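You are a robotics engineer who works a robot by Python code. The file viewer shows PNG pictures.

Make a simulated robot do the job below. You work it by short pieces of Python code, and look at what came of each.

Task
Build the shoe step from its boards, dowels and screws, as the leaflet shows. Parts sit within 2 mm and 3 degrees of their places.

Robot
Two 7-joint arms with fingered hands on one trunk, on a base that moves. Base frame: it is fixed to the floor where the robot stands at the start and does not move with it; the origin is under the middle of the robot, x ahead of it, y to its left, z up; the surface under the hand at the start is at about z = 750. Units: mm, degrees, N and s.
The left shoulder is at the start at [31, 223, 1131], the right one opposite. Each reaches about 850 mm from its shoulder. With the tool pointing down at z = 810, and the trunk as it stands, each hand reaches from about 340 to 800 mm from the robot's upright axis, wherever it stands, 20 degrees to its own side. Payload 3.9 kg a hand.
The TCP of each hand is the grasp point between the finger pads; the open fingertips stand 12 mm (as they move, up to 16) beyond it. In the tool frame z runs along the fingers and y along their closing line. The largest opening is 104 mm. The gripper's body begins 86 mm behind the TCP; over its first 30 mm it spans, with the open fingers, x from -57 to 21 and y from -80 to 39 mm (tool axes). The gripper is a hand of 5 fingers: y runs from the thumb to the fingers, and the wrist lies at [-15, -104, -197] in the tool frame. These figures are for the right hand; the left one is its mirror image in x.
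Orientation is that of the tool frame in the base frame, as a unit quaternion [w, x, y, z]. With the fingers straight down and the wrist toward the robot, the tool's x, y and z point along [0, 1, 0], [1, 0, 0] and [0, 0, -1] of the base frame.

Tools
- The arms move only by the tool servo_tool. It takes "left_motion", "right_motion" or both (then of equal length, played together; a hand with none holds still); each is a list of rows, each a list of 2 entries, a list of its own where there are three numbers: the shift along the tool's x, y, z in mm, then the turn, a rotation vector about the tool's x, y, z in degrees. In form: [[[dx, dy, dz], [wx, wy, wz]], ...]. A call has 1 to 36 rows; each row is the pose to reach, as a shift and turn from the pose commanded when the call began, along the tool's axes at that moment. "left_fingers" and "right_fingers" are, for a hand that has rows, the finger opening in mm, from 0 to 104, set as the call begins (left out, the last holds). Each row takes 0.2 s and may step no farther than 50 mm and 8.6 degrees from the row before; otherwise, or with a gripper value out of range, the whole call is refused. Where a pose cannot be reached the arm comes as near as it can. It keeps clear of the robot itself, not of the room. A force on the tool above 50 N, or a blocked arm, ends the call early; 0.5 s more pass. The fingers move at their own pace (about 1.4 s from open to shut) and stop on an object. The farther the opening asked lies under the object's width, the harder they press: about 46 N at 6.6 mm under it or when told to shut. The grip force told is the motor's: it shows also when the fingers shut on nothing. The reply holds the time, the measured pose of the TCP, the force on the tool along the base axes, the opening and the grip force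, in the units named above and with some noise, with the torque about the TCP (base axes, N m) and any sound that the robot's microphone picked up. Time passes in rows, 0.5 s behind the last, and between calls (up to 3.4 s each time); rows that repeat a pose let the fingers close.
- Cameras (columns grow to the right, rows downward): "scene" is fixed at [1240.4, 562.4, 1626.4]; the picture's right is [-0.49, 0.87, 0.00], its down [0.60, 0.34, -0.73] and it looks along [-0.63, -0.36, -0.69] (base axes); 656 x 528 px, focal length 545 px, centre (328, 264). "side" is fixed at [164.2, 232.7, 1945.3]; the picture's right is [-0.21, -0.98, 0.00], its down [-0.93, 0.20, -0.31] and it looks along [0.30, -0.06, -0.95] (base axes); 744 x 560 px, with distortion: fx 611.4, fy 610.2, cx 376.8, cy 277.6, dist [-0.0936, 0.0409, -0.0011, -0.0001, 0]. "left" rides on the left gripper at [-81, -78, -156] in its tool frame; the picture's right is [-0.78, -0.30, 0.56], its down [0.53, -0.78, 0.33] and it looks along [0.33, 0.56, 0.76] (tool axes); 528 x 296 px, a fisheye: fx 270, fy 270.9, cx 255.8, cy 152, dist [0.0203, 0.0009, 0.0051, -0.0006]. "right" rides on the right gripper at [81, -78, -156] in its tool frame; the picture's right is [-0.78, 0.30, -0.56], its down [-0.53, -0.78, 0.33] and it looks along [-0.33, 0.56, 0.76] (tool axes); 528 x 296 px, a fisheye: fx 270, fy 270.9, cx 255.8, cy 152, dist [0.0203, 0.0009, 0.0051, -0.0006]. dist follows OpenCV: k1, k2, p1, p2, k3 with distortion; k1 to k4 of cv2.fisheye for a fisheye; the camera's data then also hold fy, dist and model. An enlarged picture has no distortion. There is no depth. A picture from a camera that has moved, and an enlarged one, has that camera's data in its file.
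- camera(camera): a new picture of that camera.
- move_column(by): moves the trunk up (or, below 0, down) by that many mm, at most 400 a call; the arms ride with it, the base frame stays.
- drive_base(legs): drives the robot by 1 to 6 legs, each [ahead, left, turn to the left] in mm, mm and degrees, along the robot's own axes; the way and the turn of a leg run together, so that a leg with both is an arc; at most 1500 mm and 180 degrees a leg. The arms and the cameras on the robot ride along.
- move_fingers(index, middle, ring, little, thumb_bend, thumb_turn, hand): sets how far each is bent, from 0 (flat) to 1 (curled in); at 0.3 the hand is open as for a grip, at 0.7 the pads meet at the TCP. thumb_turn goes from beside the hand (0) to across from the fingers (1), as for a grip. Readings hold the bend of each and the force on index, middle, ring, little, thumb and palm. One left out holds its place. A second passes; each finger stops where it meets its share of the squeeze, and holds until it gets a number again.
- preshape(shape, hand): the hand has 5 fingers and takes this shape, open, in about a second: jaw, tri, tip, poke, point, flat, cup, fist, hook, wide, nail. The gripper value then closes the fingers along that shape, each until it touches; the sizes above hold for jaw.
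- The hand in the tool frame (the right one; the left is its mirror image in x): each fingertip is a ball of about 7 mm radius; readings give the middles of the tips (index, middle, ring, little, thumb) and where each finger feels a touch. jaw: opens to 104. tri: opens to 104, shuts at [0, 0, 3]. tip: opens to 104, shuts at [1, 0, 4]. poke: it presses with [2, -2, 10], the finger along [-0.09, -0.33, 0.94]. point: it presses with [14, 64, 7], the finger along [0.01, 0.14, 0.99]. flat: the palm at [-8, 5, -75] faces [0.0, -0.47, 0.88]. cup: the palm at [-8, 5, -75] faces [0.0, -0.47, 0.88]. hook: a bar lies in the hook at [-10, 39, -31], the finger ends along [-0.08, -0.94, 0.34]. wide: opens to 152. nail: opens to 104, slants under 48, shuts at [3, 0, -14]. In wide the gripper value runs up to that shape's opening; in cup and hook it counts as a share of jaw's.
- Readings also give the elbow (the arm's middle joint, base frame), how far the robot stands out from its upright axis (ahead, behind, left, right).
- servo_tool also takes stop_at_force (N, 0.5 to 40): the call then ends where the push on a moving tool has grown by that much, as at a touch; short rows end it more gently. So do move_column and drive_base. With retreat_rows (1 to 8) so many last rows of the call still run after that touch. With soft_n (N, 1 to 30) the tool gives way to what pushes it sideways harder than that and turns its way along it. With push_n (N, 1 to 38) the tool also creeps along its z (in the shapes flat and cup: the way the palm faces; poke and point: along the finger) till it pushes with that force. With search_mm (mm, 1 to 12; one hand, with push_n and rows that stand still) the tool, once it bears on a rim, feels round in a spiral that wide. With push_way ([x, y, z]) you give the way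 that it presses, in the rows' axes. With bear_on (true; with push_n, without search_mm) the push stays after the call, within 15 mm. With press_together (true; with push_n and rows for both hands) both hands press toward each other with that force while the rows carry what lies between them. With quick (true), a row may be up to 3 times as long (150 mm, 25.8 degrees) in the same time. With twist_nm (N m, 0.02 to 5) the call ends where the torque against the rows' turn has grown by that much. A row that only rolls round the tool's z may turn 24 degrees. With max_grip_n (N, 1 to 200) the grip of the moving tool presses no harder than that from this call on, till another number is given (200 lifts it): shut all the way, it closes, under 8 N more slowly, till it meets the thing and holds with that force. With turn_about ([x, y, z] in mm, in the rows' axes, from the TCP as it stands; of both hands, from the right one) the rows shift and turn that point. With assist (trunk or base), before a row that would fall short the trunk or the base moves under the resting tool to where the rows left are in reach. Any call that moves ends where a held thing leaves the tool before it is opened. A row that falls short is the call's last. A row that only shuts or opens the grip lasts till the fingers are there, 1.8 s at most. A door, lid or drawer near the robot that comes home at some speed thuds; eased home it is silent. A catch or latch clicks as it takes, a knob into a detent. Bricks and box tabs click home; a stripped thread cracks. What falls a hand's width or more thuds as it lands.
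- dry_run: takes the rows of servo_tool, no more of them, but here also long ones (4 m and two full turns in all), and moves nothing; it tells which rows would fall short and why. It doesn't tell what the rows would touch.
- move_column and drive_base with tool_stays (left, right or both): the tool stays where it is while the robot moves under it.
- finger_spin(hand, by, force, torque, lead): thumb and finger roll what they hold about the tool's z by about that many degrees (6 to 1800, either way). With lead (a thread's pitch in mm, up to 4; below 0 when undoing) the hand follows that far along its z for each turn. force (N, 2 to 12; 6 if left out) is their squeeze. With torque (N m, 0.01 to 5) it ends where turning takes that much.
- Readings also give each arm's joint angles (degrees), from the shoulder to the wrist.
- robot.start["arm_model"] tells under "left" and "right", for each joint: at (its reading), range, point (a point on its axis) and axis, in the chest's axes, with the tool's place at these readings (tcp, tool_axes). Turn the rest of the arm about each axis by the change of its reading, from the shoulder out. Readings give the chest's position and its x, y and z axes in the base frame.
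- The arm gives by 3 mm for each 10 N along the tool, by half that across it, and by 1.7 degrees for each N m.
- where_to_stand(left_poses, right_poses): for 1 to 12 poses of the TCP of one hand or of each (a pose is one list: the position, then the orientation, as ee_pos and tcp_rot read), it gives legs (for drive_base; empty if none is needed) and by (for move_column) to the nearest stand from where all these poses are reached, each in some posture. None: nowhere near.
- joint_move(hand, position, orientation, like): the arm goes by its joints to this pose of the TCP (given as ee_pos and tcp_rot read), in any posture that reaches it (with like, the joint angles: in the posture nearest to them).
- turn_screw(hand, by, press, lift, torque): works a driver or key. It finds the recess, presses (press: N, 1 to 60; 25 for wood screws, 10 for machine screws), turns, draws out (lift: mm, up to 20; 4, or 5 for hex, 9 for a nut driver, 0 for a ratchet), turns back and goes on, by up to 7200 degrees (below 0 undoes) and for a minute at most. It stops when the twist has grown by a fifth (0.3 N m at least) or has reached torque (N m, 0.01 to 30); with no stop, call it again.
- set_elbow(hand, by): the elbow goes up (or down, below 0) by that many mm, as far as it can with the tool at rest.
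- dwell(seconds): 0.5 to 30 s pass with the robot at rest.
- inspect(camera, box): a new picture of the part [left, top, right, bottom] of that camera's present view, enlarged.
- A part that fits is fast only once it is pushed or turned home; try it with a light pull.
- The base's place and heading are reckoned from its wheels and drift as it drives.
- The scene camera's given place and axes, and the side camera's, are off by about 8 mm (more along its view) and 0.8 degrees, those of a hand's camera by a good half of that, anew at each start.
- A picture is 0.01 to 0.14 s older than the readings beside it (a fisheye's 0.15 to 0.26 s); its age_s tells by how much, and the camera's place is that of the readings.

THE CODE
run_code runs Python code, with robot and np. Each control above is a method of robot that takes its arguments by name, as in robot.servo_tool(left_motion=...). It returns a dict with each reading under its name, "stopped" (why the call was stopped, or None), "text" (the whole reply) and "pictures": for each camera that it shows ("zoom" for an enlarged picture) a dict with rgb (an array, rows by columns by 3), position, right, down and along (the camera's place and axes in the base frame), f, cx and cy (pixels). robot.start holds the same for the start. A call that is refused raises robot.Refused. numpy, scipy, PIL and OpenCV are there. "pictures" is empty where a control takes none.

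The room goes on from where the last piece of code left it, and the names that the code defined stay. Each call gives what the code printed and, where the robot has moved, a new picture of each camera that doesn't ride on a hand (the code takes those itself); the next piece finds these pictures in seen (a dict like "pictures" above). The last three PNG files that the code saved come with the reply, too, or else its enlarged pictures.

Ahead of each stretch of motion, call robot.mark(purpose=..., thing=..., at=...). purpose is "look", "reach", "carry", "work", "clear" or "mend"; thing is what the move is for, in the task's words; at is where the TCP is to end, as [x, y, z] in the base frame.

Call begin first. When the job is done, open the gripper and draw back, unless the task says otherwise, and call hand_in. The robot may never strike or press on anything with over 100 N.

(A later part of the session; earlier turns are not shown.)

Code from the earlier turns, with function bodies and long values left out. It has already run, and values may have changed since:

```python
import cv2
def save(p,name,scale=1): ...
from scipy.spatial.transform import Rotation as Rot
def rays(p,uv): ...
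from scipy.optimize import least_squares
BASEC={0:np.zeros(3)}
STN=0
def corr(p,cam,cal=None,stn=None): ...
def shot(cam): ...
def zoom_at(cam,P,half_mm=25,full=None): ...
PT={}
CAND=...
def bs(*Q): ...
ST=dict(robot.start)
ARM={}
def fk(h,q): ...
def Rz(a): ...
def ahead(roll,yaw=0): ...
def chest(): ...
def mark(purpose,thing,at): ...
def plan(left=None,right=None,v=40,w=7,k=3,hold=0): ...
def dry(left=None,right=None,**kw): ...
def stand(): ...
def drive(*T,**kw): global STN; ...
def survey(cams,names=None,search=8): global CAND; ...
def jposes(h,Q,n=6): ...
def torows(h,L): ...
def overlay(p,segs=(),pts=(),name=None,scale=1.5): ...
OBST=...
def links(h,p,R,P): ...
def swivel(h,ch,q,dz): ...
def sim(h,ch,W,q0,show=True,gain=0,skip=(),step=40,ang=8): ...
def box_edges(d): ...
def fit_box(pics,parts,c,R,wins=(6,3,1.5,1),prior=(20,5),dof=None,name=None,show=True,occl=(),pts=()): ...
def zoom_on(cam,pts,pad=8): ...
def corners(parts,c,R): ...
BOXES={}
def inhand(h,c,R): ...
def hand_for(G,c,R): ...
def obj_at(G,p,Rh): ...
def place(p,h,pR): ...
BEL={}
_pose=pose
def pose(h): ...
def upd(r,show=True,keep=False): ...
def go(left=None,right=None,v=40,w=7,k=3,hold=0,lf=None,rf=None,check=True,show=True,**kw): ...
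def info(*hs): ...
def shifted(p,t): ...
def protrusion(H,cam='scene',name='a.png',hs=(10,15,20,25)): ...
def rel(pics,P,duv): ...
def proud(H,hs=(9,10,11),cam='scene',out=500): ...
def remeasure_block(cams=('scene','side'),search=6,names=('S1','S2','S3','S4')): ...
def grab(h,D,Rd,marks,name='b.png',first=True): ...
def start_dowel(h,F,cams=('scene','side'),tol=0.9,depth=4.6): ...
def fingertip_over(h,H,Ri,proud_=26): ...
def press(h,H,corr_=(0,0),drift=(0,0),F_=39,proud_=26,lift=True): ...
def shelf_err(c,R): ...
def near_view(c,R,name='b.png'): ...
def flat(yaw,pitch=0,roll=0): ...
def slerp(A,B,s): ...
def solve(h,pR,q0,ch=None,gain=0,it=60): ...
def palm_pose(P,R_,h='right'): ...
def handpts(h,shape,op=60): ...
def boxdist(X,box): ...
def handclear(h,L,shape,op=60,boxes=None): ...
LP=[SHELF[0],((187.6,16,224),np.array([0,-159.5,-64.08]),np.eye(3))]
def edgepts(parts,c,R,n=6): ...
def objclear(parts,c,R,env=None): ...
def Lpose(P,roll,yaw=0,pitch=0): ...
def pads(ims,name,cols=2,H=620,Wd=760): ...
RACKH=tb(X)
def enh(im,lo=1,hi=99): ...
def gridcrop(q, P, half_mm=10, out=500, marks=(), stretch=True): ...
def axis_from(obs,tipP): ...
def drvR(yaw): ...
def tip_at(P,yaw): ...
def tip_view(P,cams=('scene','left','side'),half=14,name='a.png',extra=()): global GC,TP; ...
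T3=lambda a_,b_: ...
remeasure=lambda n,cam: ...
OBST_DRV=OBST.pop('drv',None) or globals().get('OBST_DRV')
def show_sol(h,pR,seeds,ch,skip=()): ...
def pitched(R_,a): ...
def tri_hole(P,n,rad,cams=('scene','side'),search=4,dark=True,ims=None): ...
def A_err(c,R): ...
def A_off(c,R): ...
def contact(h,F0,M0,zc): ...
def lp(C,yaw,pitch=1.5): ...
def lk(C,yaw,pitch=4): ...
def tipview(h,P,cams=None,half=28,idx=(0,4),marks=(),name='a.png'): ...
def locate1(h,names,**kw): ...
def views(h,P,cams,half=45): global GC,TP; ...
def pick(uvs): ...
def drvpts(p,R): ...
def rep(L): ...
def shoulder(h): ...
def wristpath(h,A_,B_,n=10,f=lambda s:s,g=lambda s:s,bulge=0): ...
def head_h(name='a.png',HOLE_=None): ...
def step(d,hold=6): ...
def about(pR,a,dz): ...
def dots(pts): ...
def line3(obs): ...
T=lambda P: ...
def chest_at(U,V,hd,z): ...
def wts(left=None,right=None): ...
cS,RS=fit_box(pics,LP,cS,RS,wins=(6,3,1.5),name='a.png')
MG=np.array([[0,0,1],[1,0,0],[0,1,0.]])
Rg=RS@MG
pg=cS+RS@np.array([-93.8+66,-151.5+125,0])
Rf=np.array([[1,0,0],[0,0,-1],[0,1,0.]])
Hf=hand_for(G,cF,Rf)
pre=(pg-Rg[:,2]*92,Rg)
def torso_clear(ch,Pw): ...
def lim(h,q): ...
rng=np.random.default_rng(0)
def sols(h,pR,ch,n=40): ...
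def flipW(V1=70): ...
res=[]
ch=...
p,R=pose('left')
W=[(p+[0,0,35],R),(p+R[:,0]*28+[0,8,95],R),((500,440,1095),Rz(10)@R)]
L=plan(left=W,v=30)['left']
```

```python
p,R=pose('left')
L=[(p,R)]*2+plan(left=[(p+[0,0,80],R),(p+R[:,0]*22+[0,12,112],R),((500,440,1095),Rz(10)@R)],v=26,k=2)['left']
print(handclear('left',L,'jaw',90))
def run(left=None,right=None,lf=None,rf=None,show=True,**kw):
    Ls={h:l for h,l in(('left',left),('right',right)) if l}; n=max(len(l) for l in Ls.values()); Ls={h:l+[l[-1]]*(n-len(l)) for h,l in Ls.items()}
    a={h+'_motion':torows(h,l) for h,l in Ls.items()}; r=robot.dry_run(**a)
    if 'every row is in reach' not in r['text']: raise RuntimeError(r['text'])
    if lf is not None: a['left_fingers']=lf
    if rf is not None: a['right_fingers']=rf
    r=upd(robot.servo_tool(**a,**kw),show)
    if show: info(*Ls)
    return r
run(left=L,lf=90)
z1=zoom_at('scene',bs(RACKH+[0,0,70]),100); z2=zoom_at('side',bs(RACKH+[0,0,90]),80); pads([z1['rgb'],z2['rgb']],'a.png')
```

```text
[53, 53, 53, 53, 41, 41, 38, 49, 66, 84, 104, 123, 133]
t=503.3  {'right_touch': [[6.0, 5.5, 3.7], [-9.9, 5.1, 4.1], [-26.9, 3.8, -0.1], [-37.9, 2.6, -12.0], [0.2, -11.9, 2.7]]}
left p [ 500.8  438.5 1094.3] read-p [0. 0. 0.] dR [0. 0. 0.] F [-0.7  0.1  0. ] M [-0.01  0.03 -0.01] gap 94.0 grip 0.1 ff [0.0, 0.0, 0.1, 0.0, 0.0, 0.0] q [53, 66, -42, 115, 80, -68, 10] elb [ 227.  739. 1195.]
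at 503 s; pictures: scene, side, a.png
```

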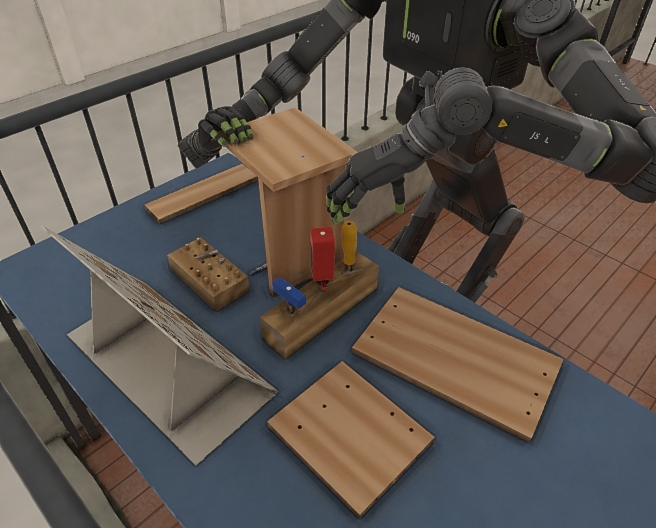

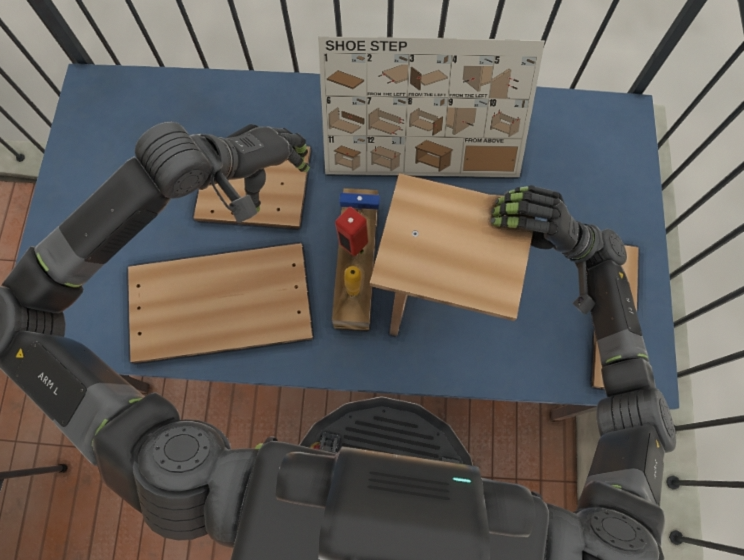

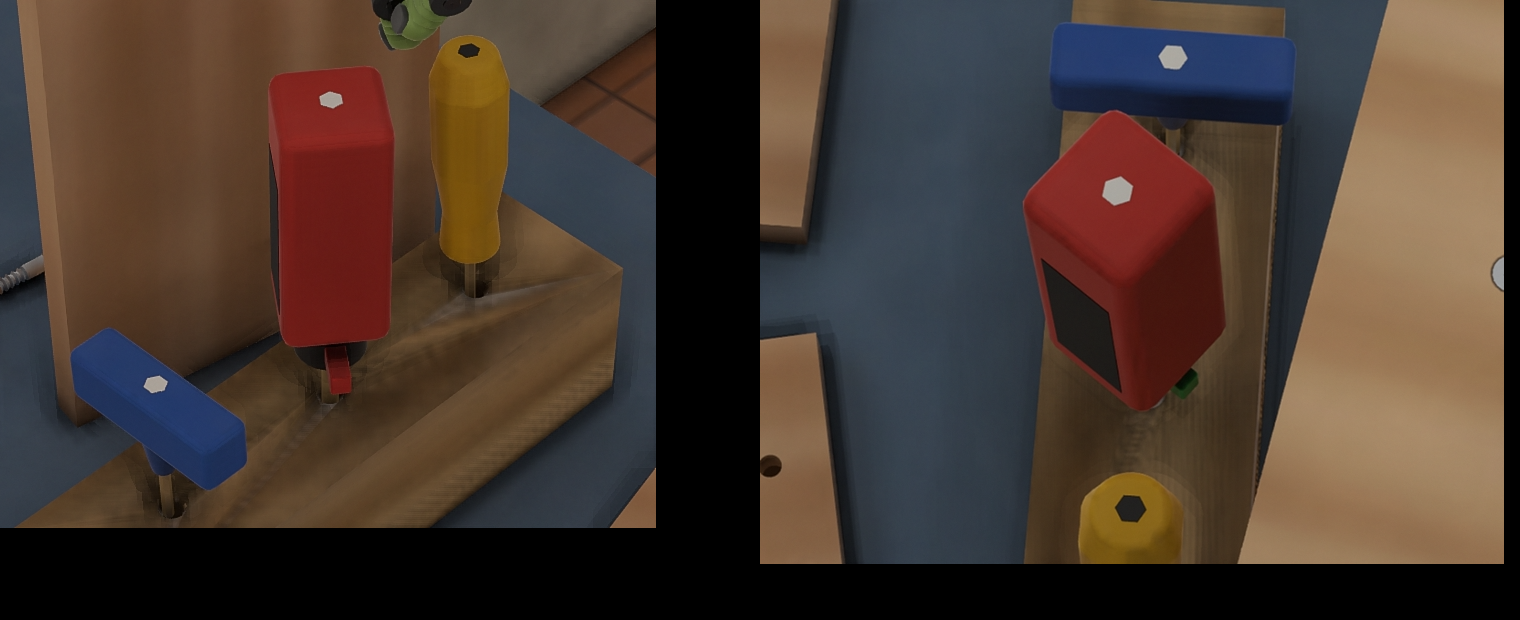

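```python
OBST['drv']=OBST_DRV; print(OBST_DRV)
mark('reach','shelf',pg)
pr0=_pose('right')
r=upd(robot.move_column(by=-105,tool_stays='right')); info(); print(chest()[0])
if not r['stopped'] and np.linalg.norm(_pose('right')[0]-pr0[0])<8:
    drive((-135,60,8),tool_stays='right'); info(); print(chest()[0])
pics=[zoom_on(k,corners(LP,cS,RS)) for k in ('side','scene')]
cS2,RS2=fit_box(pics,LP,cS,RS,wins=(14,10,6,3,1.5),name='a.png'); print((cS2-cS).round(1),np.degrees(Rot.from_matrix(RS2@RS.T).as_rotvec()).round(2))
```

```text
((498, 330, 822), (498, 330, 960), 29)
t=505.6  {'right_touch': [[6.2, 5.0, 3.9], [-10.3, 5.7, 4.7], [-27.4, 4.3, 0.5], [-38.1, 2.6, -12.2], [-0.1, -10.8, 1.5]]}
left p [501.2 439.2 988.8] read-p [0. 0. 0.] dR [0. 0. 0.] F [-0.8 -0.4 -0.3] M [ 0.    0.02 -0.01] gap 94.0 grip 0.0 ff [0.1, 0.0, 0.0, 0.1, 0.0, 0.1] q [47, 65, -31, 118, 78, -72, 10] elb [ 233.  736. 1072.]
right p [ 476.9   97.7 1064.1] read-p [0. 0. 0.] dR [0. 0. 0.] F [-0.2 -1.7  0.6] M [ 0.02 -0.14  0.01] gap 4.0 grip 45.9 ff [23.7, 11.2, 5.9, 0.6, 42.3, 0.0] q [38, 30, -33, 79, -12, 71, 84] elb [ 174. -159.  937.]
[   9.91  246.88 1166.  ]
t=511.7  {'right_touch': [[6.5, 5.3, 4.5], [-14.6, 3.2, 4.5], [-28.0, 4.2, 0.0], [-38.6, 3.2, -11.5], [0.5, -10.9, 1.8]]}
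legs [[-161.7, -183.7, 16.0]] stand (array([-130.99,   62.52]), np.float64(8.637937984613204))
left p [268.5 392.  987.9] read-p [0. 0. 0.] dR [0. 0. 0.] F [-0.3  0.2  0.1] M [-0.02  0.   -0.01] gap 94.0 grip 0.1 ff [0.1, 0.1, 0.1, 0.1, 0.0, 0.0] q [47, 65, -31, 118, 78, -72, 10] elb [ -72.  598. 1070.]
right p [ 479.4  111.8 1064.3] read-p [0. 0. 0.] dR [0. 0. 0.] F [-1.1 -0.6  0.7] M [ 0.01 -0.23  0.07] gap 3.0 grip 45.8 ff [22.5, 14.4, 6.4, 0.3, 43.2, 0.1] q [54, 15, -34, 47, -16, 70, 73] elb [ 193. -187.  977.]
[-148.21   65.3  1165.3 ]
fit c [444.15 234.99 902.3 ] axes [[0.985, -0.1725, 0.001], [0.0021, 0.0065, -1.0], [0.1725, 0.985, 0.0067]] n/med [(215, 0.1), (386, 0.11)]
[-0.6  6.5 -0. ] [-0.13  0.03  0.57]
at 512 s; pictures: scene, side, a.png
```

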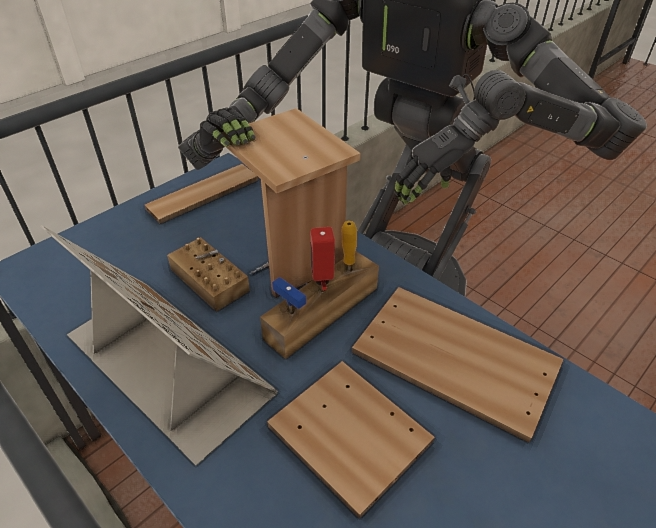

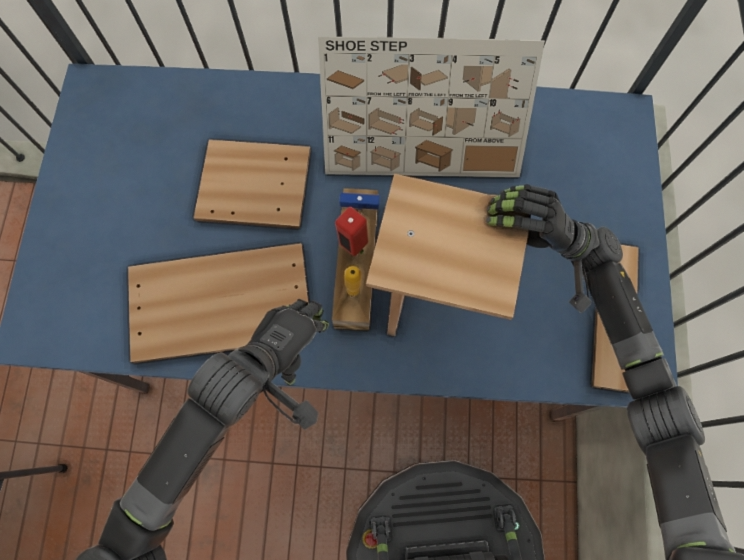

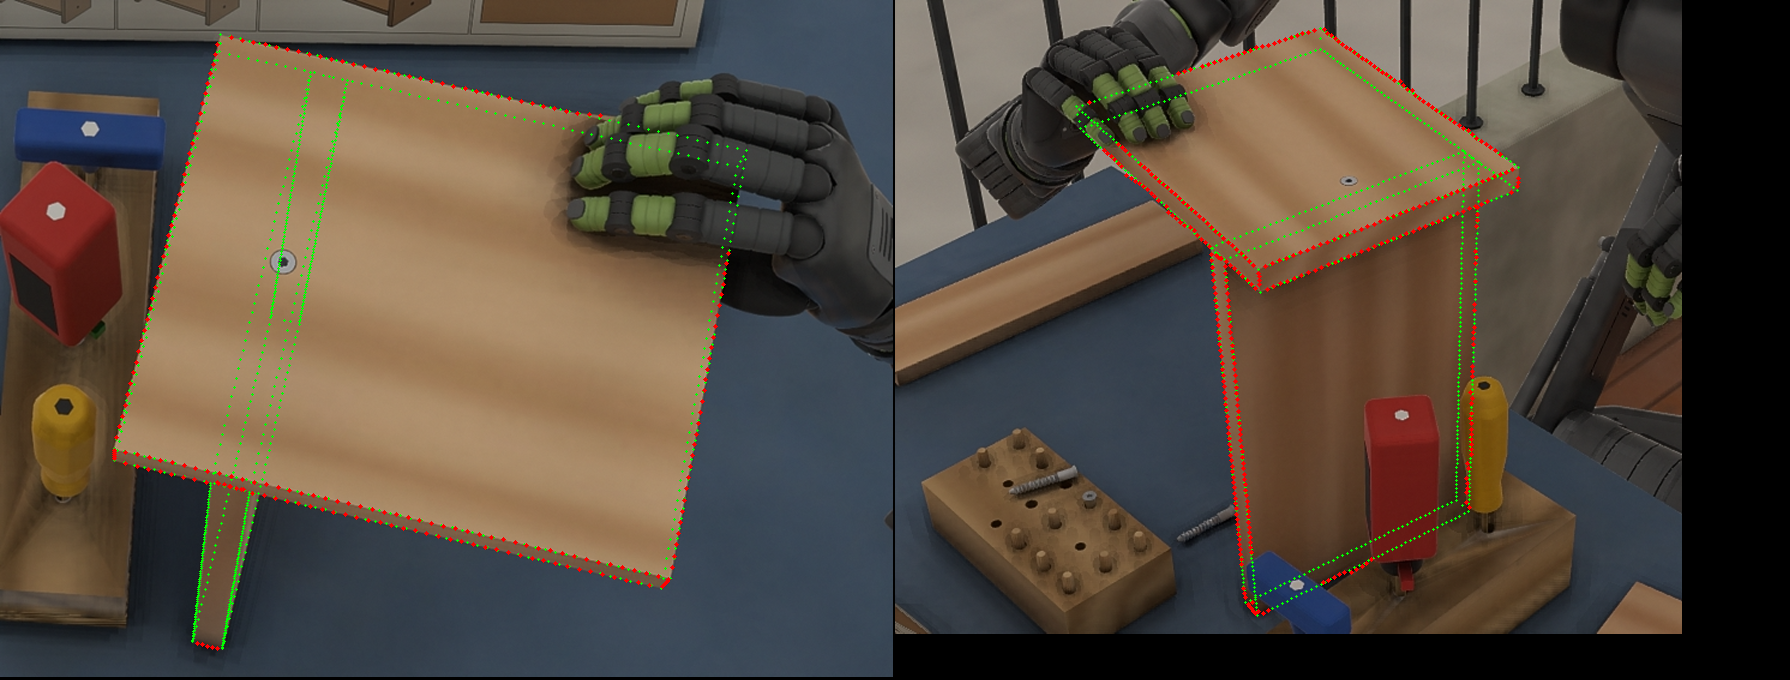

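```python
cS,RS=cS2,RS2; cA=cS+RS@np.array([0,-159.5,-64.08]); RA=RS.copy(); BOXES['A']=(BOXES['A'][0],cA,RA); BOXES['shelf']=(BOXES['shelf'][0],cS,RS)
pads([cv2.resize(shot(h)['rgb'],None,fx=1.43,fy=1.43) for h in('left','right')],'a.png',H=430)
```

```text
at 512 s; pictures: a.png
```

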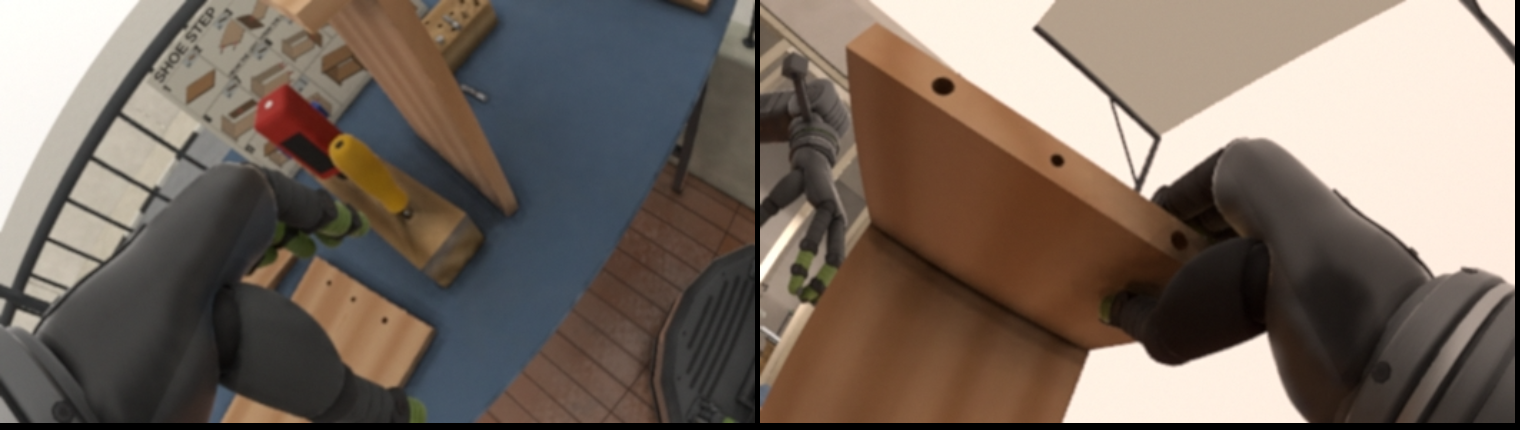

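```python
survey(['left'],['T_r1','T_rs','T_r2','S1','B_f','B_s','B_b'],search=14)
```

```text
at 512 s; pictures: a.png
```

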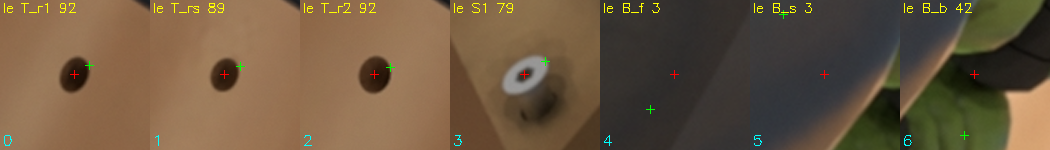

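```python
def rebase(obs):
    b0=BASEC[STN].copy()
    def f(x):
        BASEC[STN]=b0+x[:3]; r=[]
        for o in obs:
            q=corr(o['p']['raw'],o['cam']); r.append(np.cross(PT[o['n']]-q['position']-[0,0,x[3]],rays(q,o['uv'])[0])/0.3)
        return np.r_[np.concatenate(r),x[:3]/[30,30,1.5],x[3]/0.7]
    s=least_squares(f,np.zeros(4),loss='soft_l1',f_scale=2); f(s.x); BEL.clear(); print('base',s.x.round(2),'res',(np.linalg.norm(s.fun[:-4].reshape(-1,3),axis=1)*0.3).round(2),'stand',stand())
rebase(CAND[:4]); info()
Rg=RS@MG; pg=cS+RS@np.array([-93.8+66,-151.5+125,0]); pre=(pg-Rg[:,2]*95,Rg); ch=chest()
q0=np.array(ST['left_joint angles']); qp,e=solve('left',pre,np.array([5,15,-40,115,-72,-55,155.]),gain=0.05); print(qp.round(0),e)
qp=swivel('left',ch,qp,20); print(qp.round(0))
W=jposes('left',[q0,qp],10)
q,log=sim('left',ch,[pose('left')]+W+[(pg,Rg)],q0,skip=()); print([torso_clear(ch,l[3]) for l in log]); print(handclear('left',W,'jaw',50))
dry(left=W+[(pg,Rg)],v=40,w=8)
```

```text
base [-3.18 -3.07 -0.14  0.11] res [0.08 0.01 0.06 0.02] stand (array([-133.65,   60.15]), np.float64(8.496280139903718))
left p [266.7 388.6 987.9] read-p [0. 0. 0.] dR [0. 0. 0.] F [-0.3  0.2  0.1] M [-0.02  0.   -0.01] gap 94.0 grip 0.1 ff [0.1, 0.1, 0.1, 0.1, 0.0, 0.0] q [47, 65, -31, 118, 78, -72, 10] elb [ -74.  596. 1070.]
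right p [ 476.9  107.9 1064.3] read-p [0. 0. 0.] dR [0. 0. 0.] F [-1.1 -0.6  0.7] M [ 0.01 -0.23  0.07] gap 3.0 grip 45.8 ff [22.5, 14.4, 6.4, 0.3, 43.2, 0.1] q [54, 15, -34, 47, -16, 70, 73] elb [ 190. -190.  977.]
[ -5.   0. -27. 115. -76. -48. 155.] 2.6417481444014135e-13
[ -5.   0. -27. 115. -76. -48. 155.]
  [298. 374. 958.] [ 44  60 -34 118  63 -68  26] err 0.0 elbow [ -61.  584. 1044.] clear (73, 'hand', 'A')
  [327. 358. 933.] [ 40  55 -35 117  48 -65  42] err 0.0 elbow [ -52.  567. 1015.] clear (66, 'hand', 'A')
  [350. 341. 913.] [ 34  48 -35 117  32 -63  57] err 0.0 elbow [-49. 544. 979.] clear (47, 'hand', 'sdrv')
  [367. 324. 901.] [ 28  41 -33 117  16 -62  71] err 0.0 elbow [-53. 513. 941.] clear (30, 'hand', 'sdrv')
  [377. 309. 894.] [ 21  33 -30 116   1 -60  83] err 0.0 elbow [-64. 473. 903.] clear (25, 'hand', 'sdrv')
  [379. 296. 893.] [ 15  24 -27 116 -14 -57  94] err 0.0 elbow [-83. 425. 871.] clear (27, 'hand', 'sdrv')
  [374. 285. 897.] [  8  15 -24 116 -29 -52 105] err 0.0 elbow [-107.  372.  848.] clear (38, 'hand', 'sdrv')
  [362. 275. 905.] [  2   6 -22 116 -45 -46 118] err 0.0 elbow [-133.  316.  836.] clear (39, 'hand', 'shelf')
  [344. 266. 916.] [ -4  -3 -20 115 -61 -40 132] err 0.0 elbow [-160.  263.  836.] clear (45, 'hand', 'shelf')
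  [323. 256. 929.] [ -9 -10 -20 115 -80 -36 151] err 0.0 elbow [-182.  222.  844.] clear (59, 'hand', 'shelf')
  [417. 240. 929.] [  7 -14 -17  98 -81 -37 153] err 0.0 elbow [-89. 211. 849.] clear (-28, 'hand', 'shelf')
[257, 251, 245, 237, 228, 218, 206, 193, 178, 162, 142, 120, 97, 73, 48, 23, 0, -24, -46, -52, -52, -52, -52]
[74, 72, 71, 43, 20, 3, -9, -9, 6, 25]
dry 21 rows: ['every row is in reach']
at 512 s; pictures: scene, side
```

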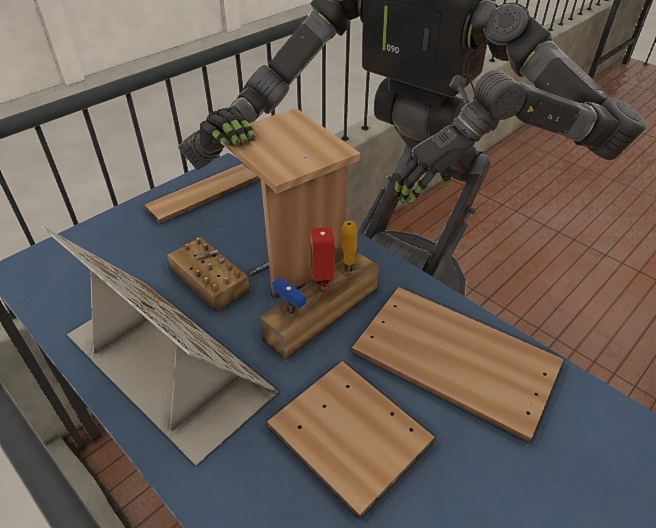

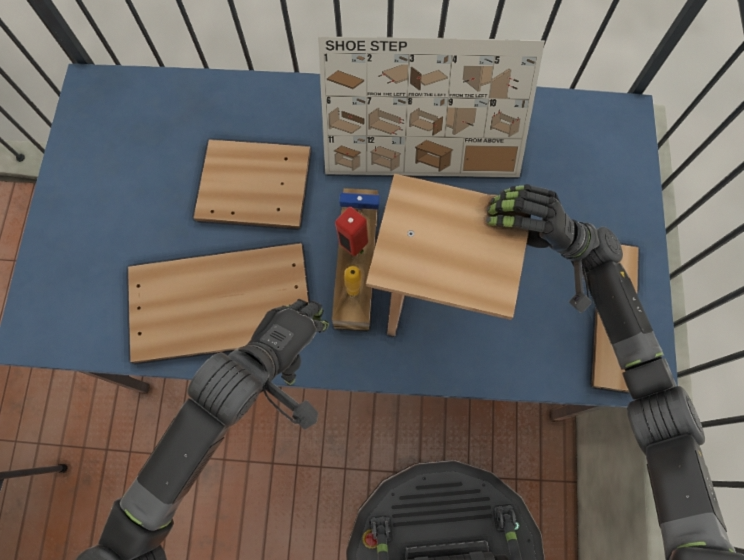

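```python
p,R=pose('left')
W=[((285,345,955),slerp(R,Rg,0.4)),((305,290,935),slerp(R,Rg,0.8)),(pre[0]+[-5,1,0],Rg)]
q,log=sim('left',ch,[pose('left')]+W+[(pg,Rg)],q0,skip=(),gain=0.05); print([torso_clear(ch,l[3]) for l in log]); print(handclear('left',plan(left=W)['left'],'jaw',50))
dry(left=W+[(pg,Rg)],v=40,w=8)
print(pg, pg+Rg@[0,60,-30])
```

```text
[285. 345. 955.] [ 11  68 -22 130  25 -34  80] err 0.0 elbow [-152.  593. 1037.] clear (94, 'hand', 'A')
  [305. 290. 935.] [-11   5 -11 127 -30 -30 100] err 0.0 elbow [-204.  303.  840.] clear (97, 'hand', 'shelf')
  [318. 257. 929.] [-13 -20 -13 116 -84 -24 148] err 0.0 elbow [-192.  165.  863.] clear (72, 'hand', 'shelf')
  [417. 240. 929.] [  6 -20 -12  98 -85 -30 152] err 0.0 elbow [-94. 180. 858.] clear (-28, 'hand', 'shelf')
[259, 253, 247, 239, 228, 216, 202, 186, 170, 148, 124, 97, 61, 24, -13, -52, -52, -52, -52, -52, -52]
[81, 80, 80, 80, 81, 83, 85, 86, 82, 78, 73, 69, 64, 60, 53, 45, 38, 33, 31, 29]
dry 21 rows: ['every row is in reach']
[416.71 239.61 928.77] [397.51 303.89 929.15]
at 512 s; pictures: scene, side
```

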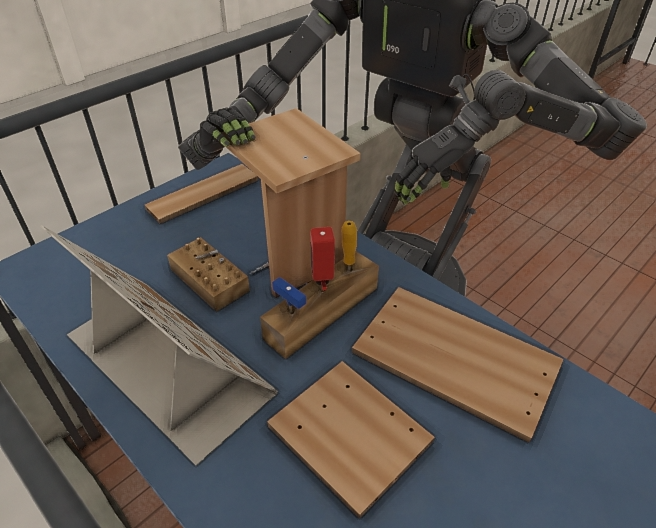

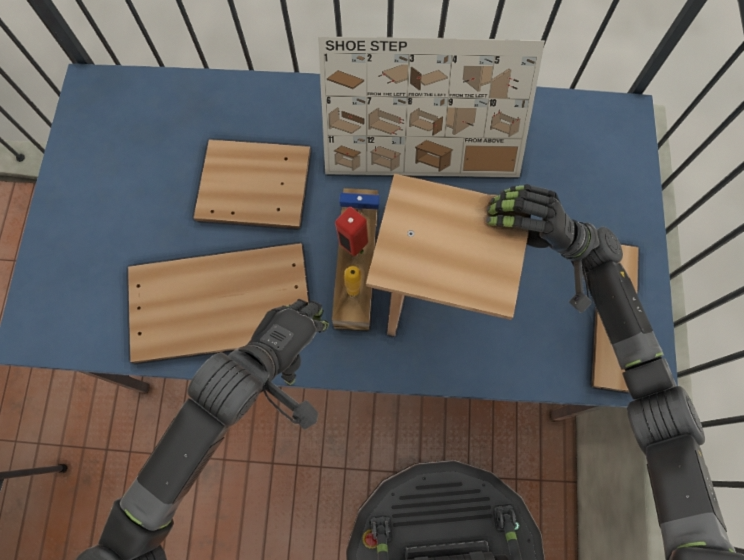

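```python
mark('reach','shelf',pg)
go(left=W,v=40,w=7.5,lf=40,hold=1)
BEL.pop('left',None); p,R=pose('left'); print(RS.T@(p-cS),np.degrees(Rot.from_matrix(R@Rg.T).as_rotvec()).round(1))
f=place(shot('left'),'left',pose('left')); im=overlay(f,[(cS+RS@(c0+R0@a_),cS+RS@(c0+R0@b_)) for d,c0,R0 in LP for a_,b_,_,_ in box_edges(d)],scale=2); save(im,'a.png')
dry(left=[(pg,Rg)],v=25)
```

```text
t=517.6  {'right_touch': [[5.0, 4.9, 4.2], [-13.3, 4.3, 4.3], [-26.8, 4.3, 0.2], None, [0.7, -10.7, 2.3]]}
left p [318.1 257.  928.7] read-p [-0.7 -0.4  1.7] dR [ 0.  -0.1 -0. ] F [-1.4  0.1  0. ] M [ 0.    0.02 -0.01] gap 38.4 grip 0.0 ff [0.0, 0.1, 0.1, 0.0, 0.1, 0.0] q [0, 9, -35, 116, -72, -58, 158] elb [-152.  329.  836.]
[-128.55  -28.23   -0.36] [ 0.  -0.1 -0. ]
dry 7 rows: ['every row is in reach']
at 518 s; pictures: scene, side, a.png
```

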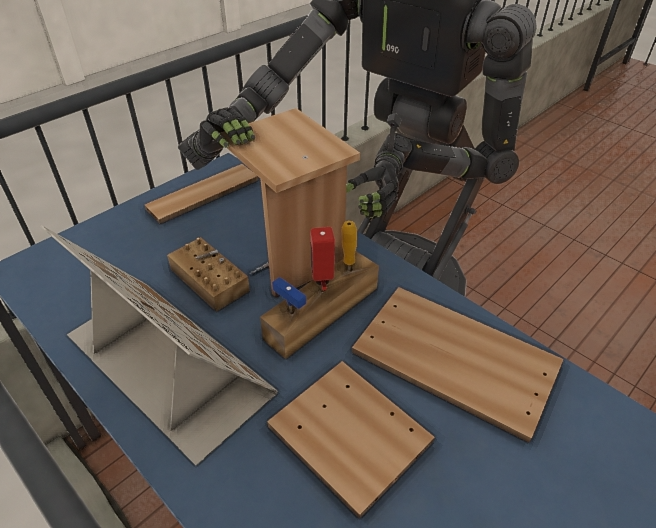

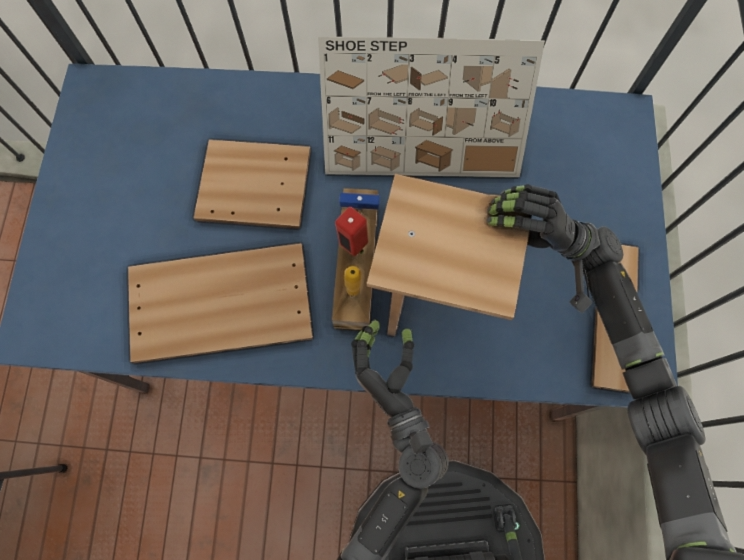

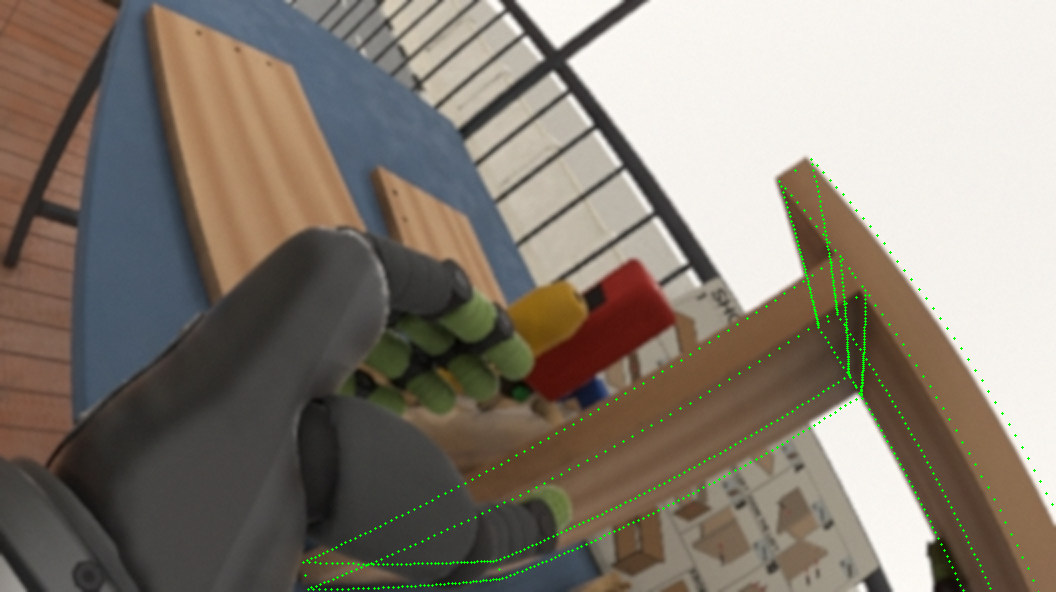

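```python
tg=pg+Rg@np.array([0,2.0,2])
go(left=[(tg,Rg)],v=22,k=3,hold=1)
if abs(np.array(ST['left_wrist_force'])).max()<5:
    go(left=[(tg+[0,0,0.01],Rg)],k=1,hold=4,lf=0); print(ST.get('left_touch')); info('right')
```

```text
t=519.5  {'right_touch': [[6.3, 5.2, 3.6], [-11.9, 4.5, 3.7], [-27.5, 4.0, -0.8], [-38.6, 3.0, -12.0], [-1.9, -10.2, 2.2]]}
left p [419.  241.2 928.8] read-p [1.7 0.7 1.1] dR [ 0.  -0.1 -0. ] F [ 0.4 -0.1  0. ] M [ 0.01 -0.01 -0.02] gap 38.4 grip 0.1 ff [0.1, 0.1, 0.0, 0.0, 0.0, 0.1] q [15, 2, -33, 97, -70, -55, 160] elb [-59. 303. 847.]
t=521.5  {'left_mean force': [0.11, 0.3, 0.48], 'right_mean force': [-0.7, 0.23, -0.16], 'right_touch': [[5.9, 5.4, 4.5], [-7.8, 5.7, 4.0], [-28.0, 4.3, -1.5], [-39.0, 3.5, -13.3], [-1.2, -10.8, 2.0]]}
left p [419.  241.2 928.8] read-p [1.5 0.7 0.9] dR [ 0.8 -0.1 -0.1] F [-0.1  0.9 -0.1] M [ 0.45 -0.12 -0.07] gap 3.1 grip 46.3 ff [23.3, 10.7, 7.7, 5.2, 46.9, 0.0] q [15, 2, -34, 97, -71, -55, 160] elb [-59. 305. 845.]
[[-6.2, 4.2, 3.6], [13.5, 4.7, 2.7], [27.4, 4.3, 0.8], [42.8, 3.2, -11.7], [-0.3, -10.9, 3.3]]
right p [ 476.6  107.2 1064. ] read-p [0. 0. 0.] dR [0. 0. 0.] F [-0.7  0.3 -0.4] M [ 0.02 -0.1   0.03] gap 4.1 grip 46.2 ff [23.9, 11.9, 5.9, 0.6, 41.7, 0.1] q [54, 15, -34, 47, -16, 70, 73] elb [ 190. -187.  977.]
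at 522 s; pictures: scene, side
```

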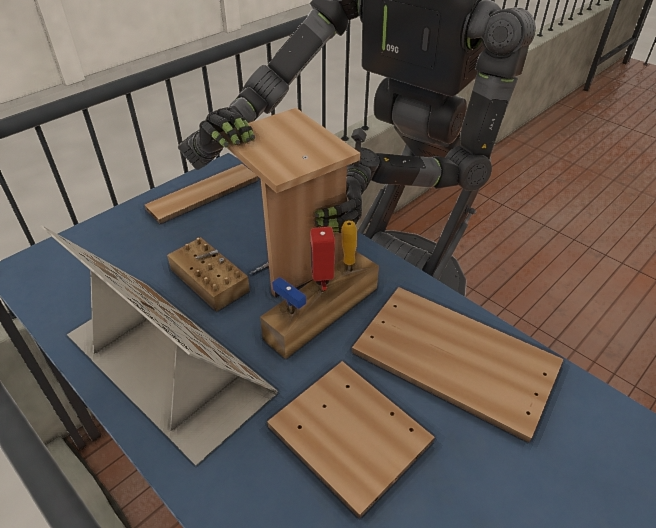

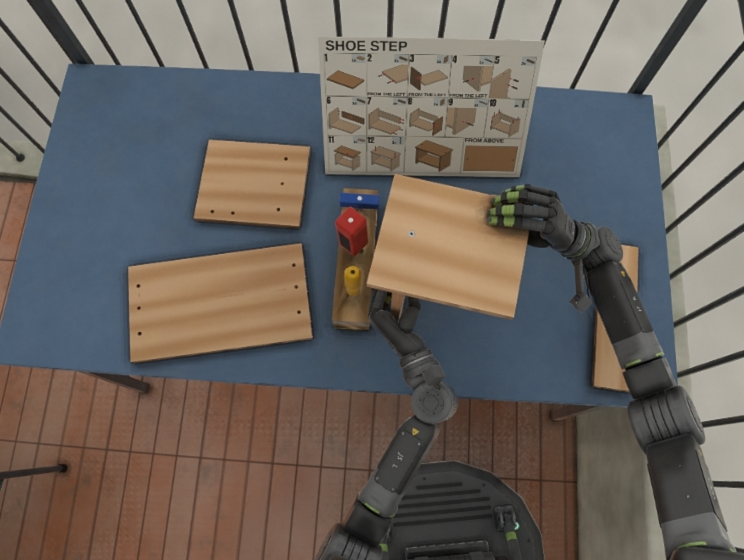

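```python
BEL.clear()
pics=[zoom_on(k,corners(LP,cS,RS)) for k in ('side','scene')]
cS,RS=fit_box(pics,LP,cS,RS,wins=(6,3,1.5)); G=inhand('left',cS,RS); print(G[0].round(1),np.degrees(Rot.from_matrix(G[1]@MG).as_rotvec()).round(1))
cF=np.array([335,75,917.5]); Hf=hand_for(G,cF,Rf)
p,R=pose('left')
WF=[(p+[0,0,20],R),((365,120,958),slerp(R,ahead(-90,0),0.7)),((325,78,975),ahead(-72,0)),((312,75,1005),ahead(-20,0)),((310,75,1020),ahead(25,0)),((309,75,1005),ahead(60,0)),((308,75,965),ahead(88,0))]
L=plan(left=WF,v=35,w=7.5)['left']; print(len(L),[objclear(LP,*obj_at(G,*l)) for l in L]); print(min(corners(LP,*obj_at(G,*l))[:,1].min() for l in L))
q,log=sim('left',chest(),[pose('left')]+WF+[Hf],np.array(ST['left_joint angles']),skip=('A','shelf'))
dry(left=WF+[Hf],v=45,w=8)
pr,Rr=pose('right'); WR=[(pr-Rr[:,2]*85,Rr),((440,-120,1030),Rz(-30)@Rr),((300,-250,950),ahead(0,5))]
q,log=sim('right',chest(),[pose('right')]+WR,np.array(ST['right_joint angles'])); dry(right=WR)
```

```text
fit c [443.84 233.72 902.32] axes [[0.9852, -0.1714, 0.0012], [0.0018, 0.0035, -1.0], [0.1714, 0.9852, 0.0037]] n/med [(209, 0.09), (387, 0.12)]
[27.3 -4.6 24.4] [-0.2 -0.  -1. ]
31 [(7, 'table'), (15, 'table'), (23, 'table'), (25, 'table'), (28, 'table'), (32, 'table'), (39, 'table'), (49, 'table'), (61, 'table'), (74, 'table'), (90, 'table'), (89, 'tools'), (76, 'tools'), (64, 'tools'), (55, 'tools'), (48, 'tools'), (46, 'tools'), (48, 'tools'), (62, 'tools'), (57, 'table'), (48, 'table'), (41, 'table'), (36, 'table'), (34, 'table'), (35, 'table'), (38, 'table'), (42, 'table'), (47, 'table'), (55, 'table'), (50, 'rack'), (45, 'rack')]
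-151.70324905844504
  [420. 242. 950.] [ 16   1 -33 100 -68 -56 156] err 0.0 elbow [-54. 301. 849.] clear (36, 'hand', 'sdrv')
  [365. 120. 958.] [ 12 -15 -45  93 -88 -72 159] err 0.0 elbow [-68. 203. 857.] clear (70, 'hand', 'sdrv')
  [325.  78. 975.] [  10  -16  -54   90 -101  -79  150] err 0.0 elbow [-77. 195. 858.] clear (140, 'wrist', 'table')
  [ 312.   75. 1005.] [  14    0  -59   99 -112  -63  115] err 0.0 elbow [-71. 286. 845.] clear (136, 'wrist', 'table')
  [ 310.   75. 1020.] [  14   12  -54  113 -104  -33   76] err 0.0 elbow [-76. 356. 850.] clear (139, 'wrist', 'table')
  [ 309.   75. 1005.] [ 22  22 -57 121 -57 -24  13] err 0.0 elbow [-49. 414. 876.] clear (146, 'cam', 'table')
  [308.  75. 965.] [ 41  31 -76 123 -34 -38 -13] err 0.0 elbow [ 17. 466. 939.] clear (134, 'cam', 'table')
  [311.  71. 890.] [ 32  28 -75 113 -48 -31  -7] err 0.0 elbow [-14. 449. 908.] clear (80, 'cam', 'table')
dry 30 rows: ['every row is in reach']
  [ 469.   23. 1064.] [ 50  24 -31  52 -13  75  77] err 0.0 elbow [ 173. -241.  973.] clear (8, 'hand', 'A')
  [ 440. -120. 1030.] [ 19  38 -10  82  -5  53  60] err 0.0 elbow [  41. -337.  922.] clear (-12, 'elbow', 'balusters')
  [ 300. -250.  950.] [-23   8  24 111  -3  40  25] err 0.0 elbow [-192. -222.  865.] clear (-15, 'elbow', 'balusters')
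dry 16 rows: ['every row is in reach']
at 522 s; pictures: scene, side, 1681_zoom.png, 1683_zoom.png
```

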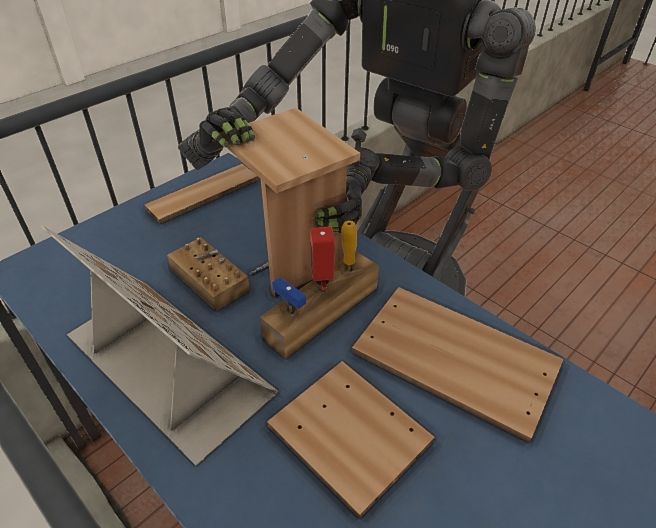

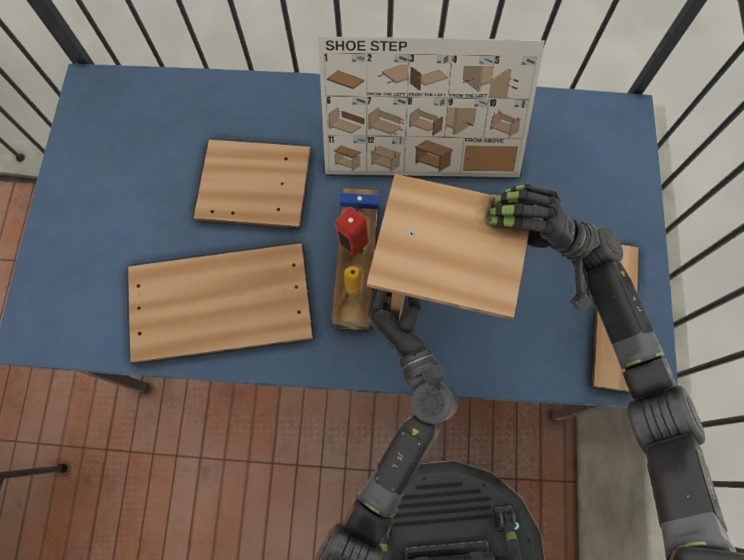

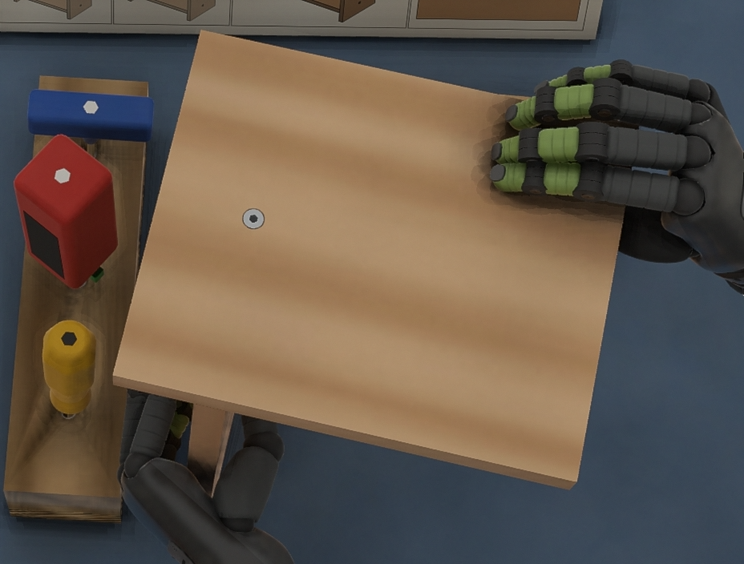

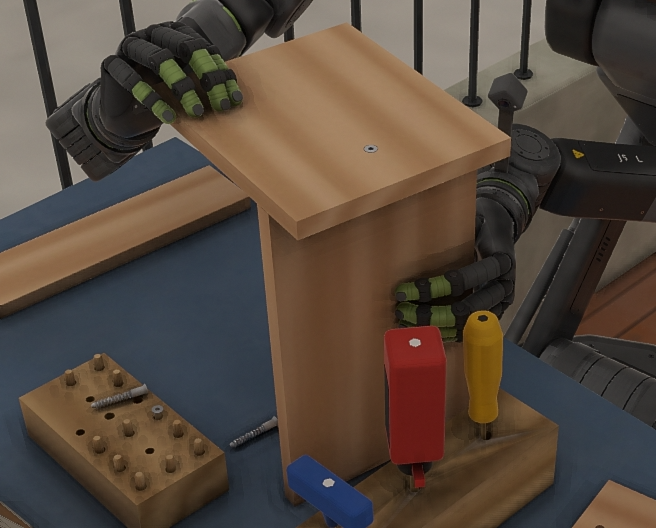

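```python
def armclear(h,pR,Pw,X):
    out=[]
    for ln,(a_,b_,r) in links(h,pR[0],pR[1],Pw).items():
        out.append((int(np.linalg.norm(X[:,None]-np.linspace(a_,b_,9)[None],axis=2).min()-r),ln))
    H=pR[0]+handpts(h,'jaw',60)@pR[1].T; out.append((int(np.linalg.norm(X[:,None]-H[None],axis=2).min()-9),'fingers'))
    return min(out)
WF=[(p+[0,0,20],R),((365,130,958),slerp(R,ahead(-90,0),0.7)),((325,92,975),ahead(-72,0)),((312,88,1005),ahead(-20,0)),((310,85,1020),ahead(25,0)),((309,78,1005),ahead(60,0)),((308,72,965),ahead(88,0))]
L=plan(left=WF,v=35,w=7.5)['left']; X=np.concatenate([edgepts(LP,*obj_at(G,*l),20) for l in L]); print(min(objclear(LP,*obj_at(G,*l)) for l in L[3:]))
for tcp,yaw in(((560,-205,985),5),((570,-190,1000),10),((570,-215,1000),-5)):
    WR=[(pr-Rr[:,2]*85,Rr),((510,-70,1045),Rz(-32)@Rr),(tcp,ahead(0,yaw))]
    q,log=sim('right',chest(),[pose('right')]+WR,np.array(ST['right_joint angles']),show=False); print(tcp,q.round(0),'min elbow V',min(l[3][3][1] for l in log).round(0),log[-1][3][3].round(0),min(l[5] for l in log[3:]),armclear('right',(np.array(tcp,float),ahead(0,yaw)),log[-1][3],X))
```

```text
(26, 'table')
(560, -205, 985) [ 24.  11.  12.  72. -11.  34.  21.] min elbow V -286.0 [  64. -200.  873.] (39, 'elbow', 'balusters') (-2, 'cam')
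(570, -190, 1000) [ 26.  15.   8.  71. -11.  33.  26.] min elbow V -286.0 [  77. -214.  882.] (39, 'elbow', 'balusters') (-10, 'cam')
(570, -215, 1000) [ 27.   4.  19.  74. -14.  30.  12.] min elbow V -286.0 [  75. -157.  874.] (39, 'elbow', 'balusters') (-16, 'cam')
at 522 s; pictures: none, as the robot has not moved
```

```python
res=[]
for U in(560,590):
 for V in(-200,-225,-250):
  for z in(940,970):
   for yaw in(0,12):
    for roll in(0,-15):
     Rp=ahead(roll,yaw); tcp=np.array([U,V,z],float); WR=[(pr-Rr[:,2]*85,Rr),((515,-70,1045),Rz(-32)@Rr),(tcp,Rp)]
     q,log=sim('right',chest(),[pose('right')]+WR,np.array(ST['right_joint angles']),show=False,step=60,ang=15)
     a=min(l[5] for l in log[2:]); b=armclear('right',(tcp,Rp),log[-1][3],X[::3]); res.append((min(a[0],b[0]),U,V,z,yaw,roll,a,b,round(max(l[6] for l in log),1),q.round(0).astype(int).tolist()))
for r_ in sorted(res,reverse=True)[:6]: print(r_)
```

```text
(41, 590, -200, 970, 12, -15, (41, 'elbow', 'balusters'), (43, 'cam'), np.float64(0.0), [33, 22, 2, 54, -14, 47, 22])
(40, 560, -200, 970, 12, -15, (40, 'elbow', 'balusters'), (43, 'cam'), np.float64(0.0), [25, 22, 4, 64, -14, 44, 23])
(39, 590, -250, 970, 0, -15, (39, 'elbow', 'balusters'), (60, 'cam'), np.float64(0.0), [30, 19, 10, 58, -15, 42, 14])
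(38, 590, -225, 970, 12, 0, (41, 'elbow', 'balusters'), (38, 'cam'), np.float64(0.0), [32, 20, 6, 54, -8, 45, 28])
(38, 560, -225, 970, 12, 0, (41, 'elbow', 'balusters'), (38, 'cam'), np.float64(0.0), [25, 20, 8, 64, -8, 41, 29])
(37, 590, -250, 940, 0, -15, (37, 'wrist', 'rail'), (73, 'cam'), np.float64(0.0), [31, 18, 10, 50, -14, 48, 12])
at 522 s; pictures: none, as the robot has not moved
```

```python
pr,Rr=pose('right'); Rp=ahead(-10,10); tcp=np.array([595,-208,965.])
mark('clear','left side',tcp)
L=[(pr,Rr)]*2+plan(right=[(pr-Rr[:,2]*85,Rr),((520,-70,1042),Rz(-32)@Rr),((565,-150,995),slerp(Rz(-32)@Rr,Rp,0.6))],v=36,w=7.5)['right']
run(right=L,rf=50); info('left')
```

```text
t=527.0  
right p [ 561.9 -150.9  996.4] read-p [0. 0. 0.] dR [0. 0. 0.] F [ 0.1 -0.8 -0.5] M [-0.01 -0.01 -0.01] gap 49.9 grip 0.1 ff [0.1, 0.0, 0.0, 0.0, 0.0, 0.0] q [30, 25, -5, 63, -11, 45, 38] elb [  94. -264.  908.]
left p [420.4 241.8 930. ] read-p [0. 0. 0.] dR [0. 0. 0.] F [0.4 1.3 1.4] M [ 0.43 -0.14 -0.06] gap 2.6 grip 46.5 ff [22.6, 10.0, 9.2, 6.4, 46.8, 0.0] q [15, 2, -34, 97, -71, -55, 160] elb [-59. 305. 845.]
at 527 s; pictures: scene, side
```

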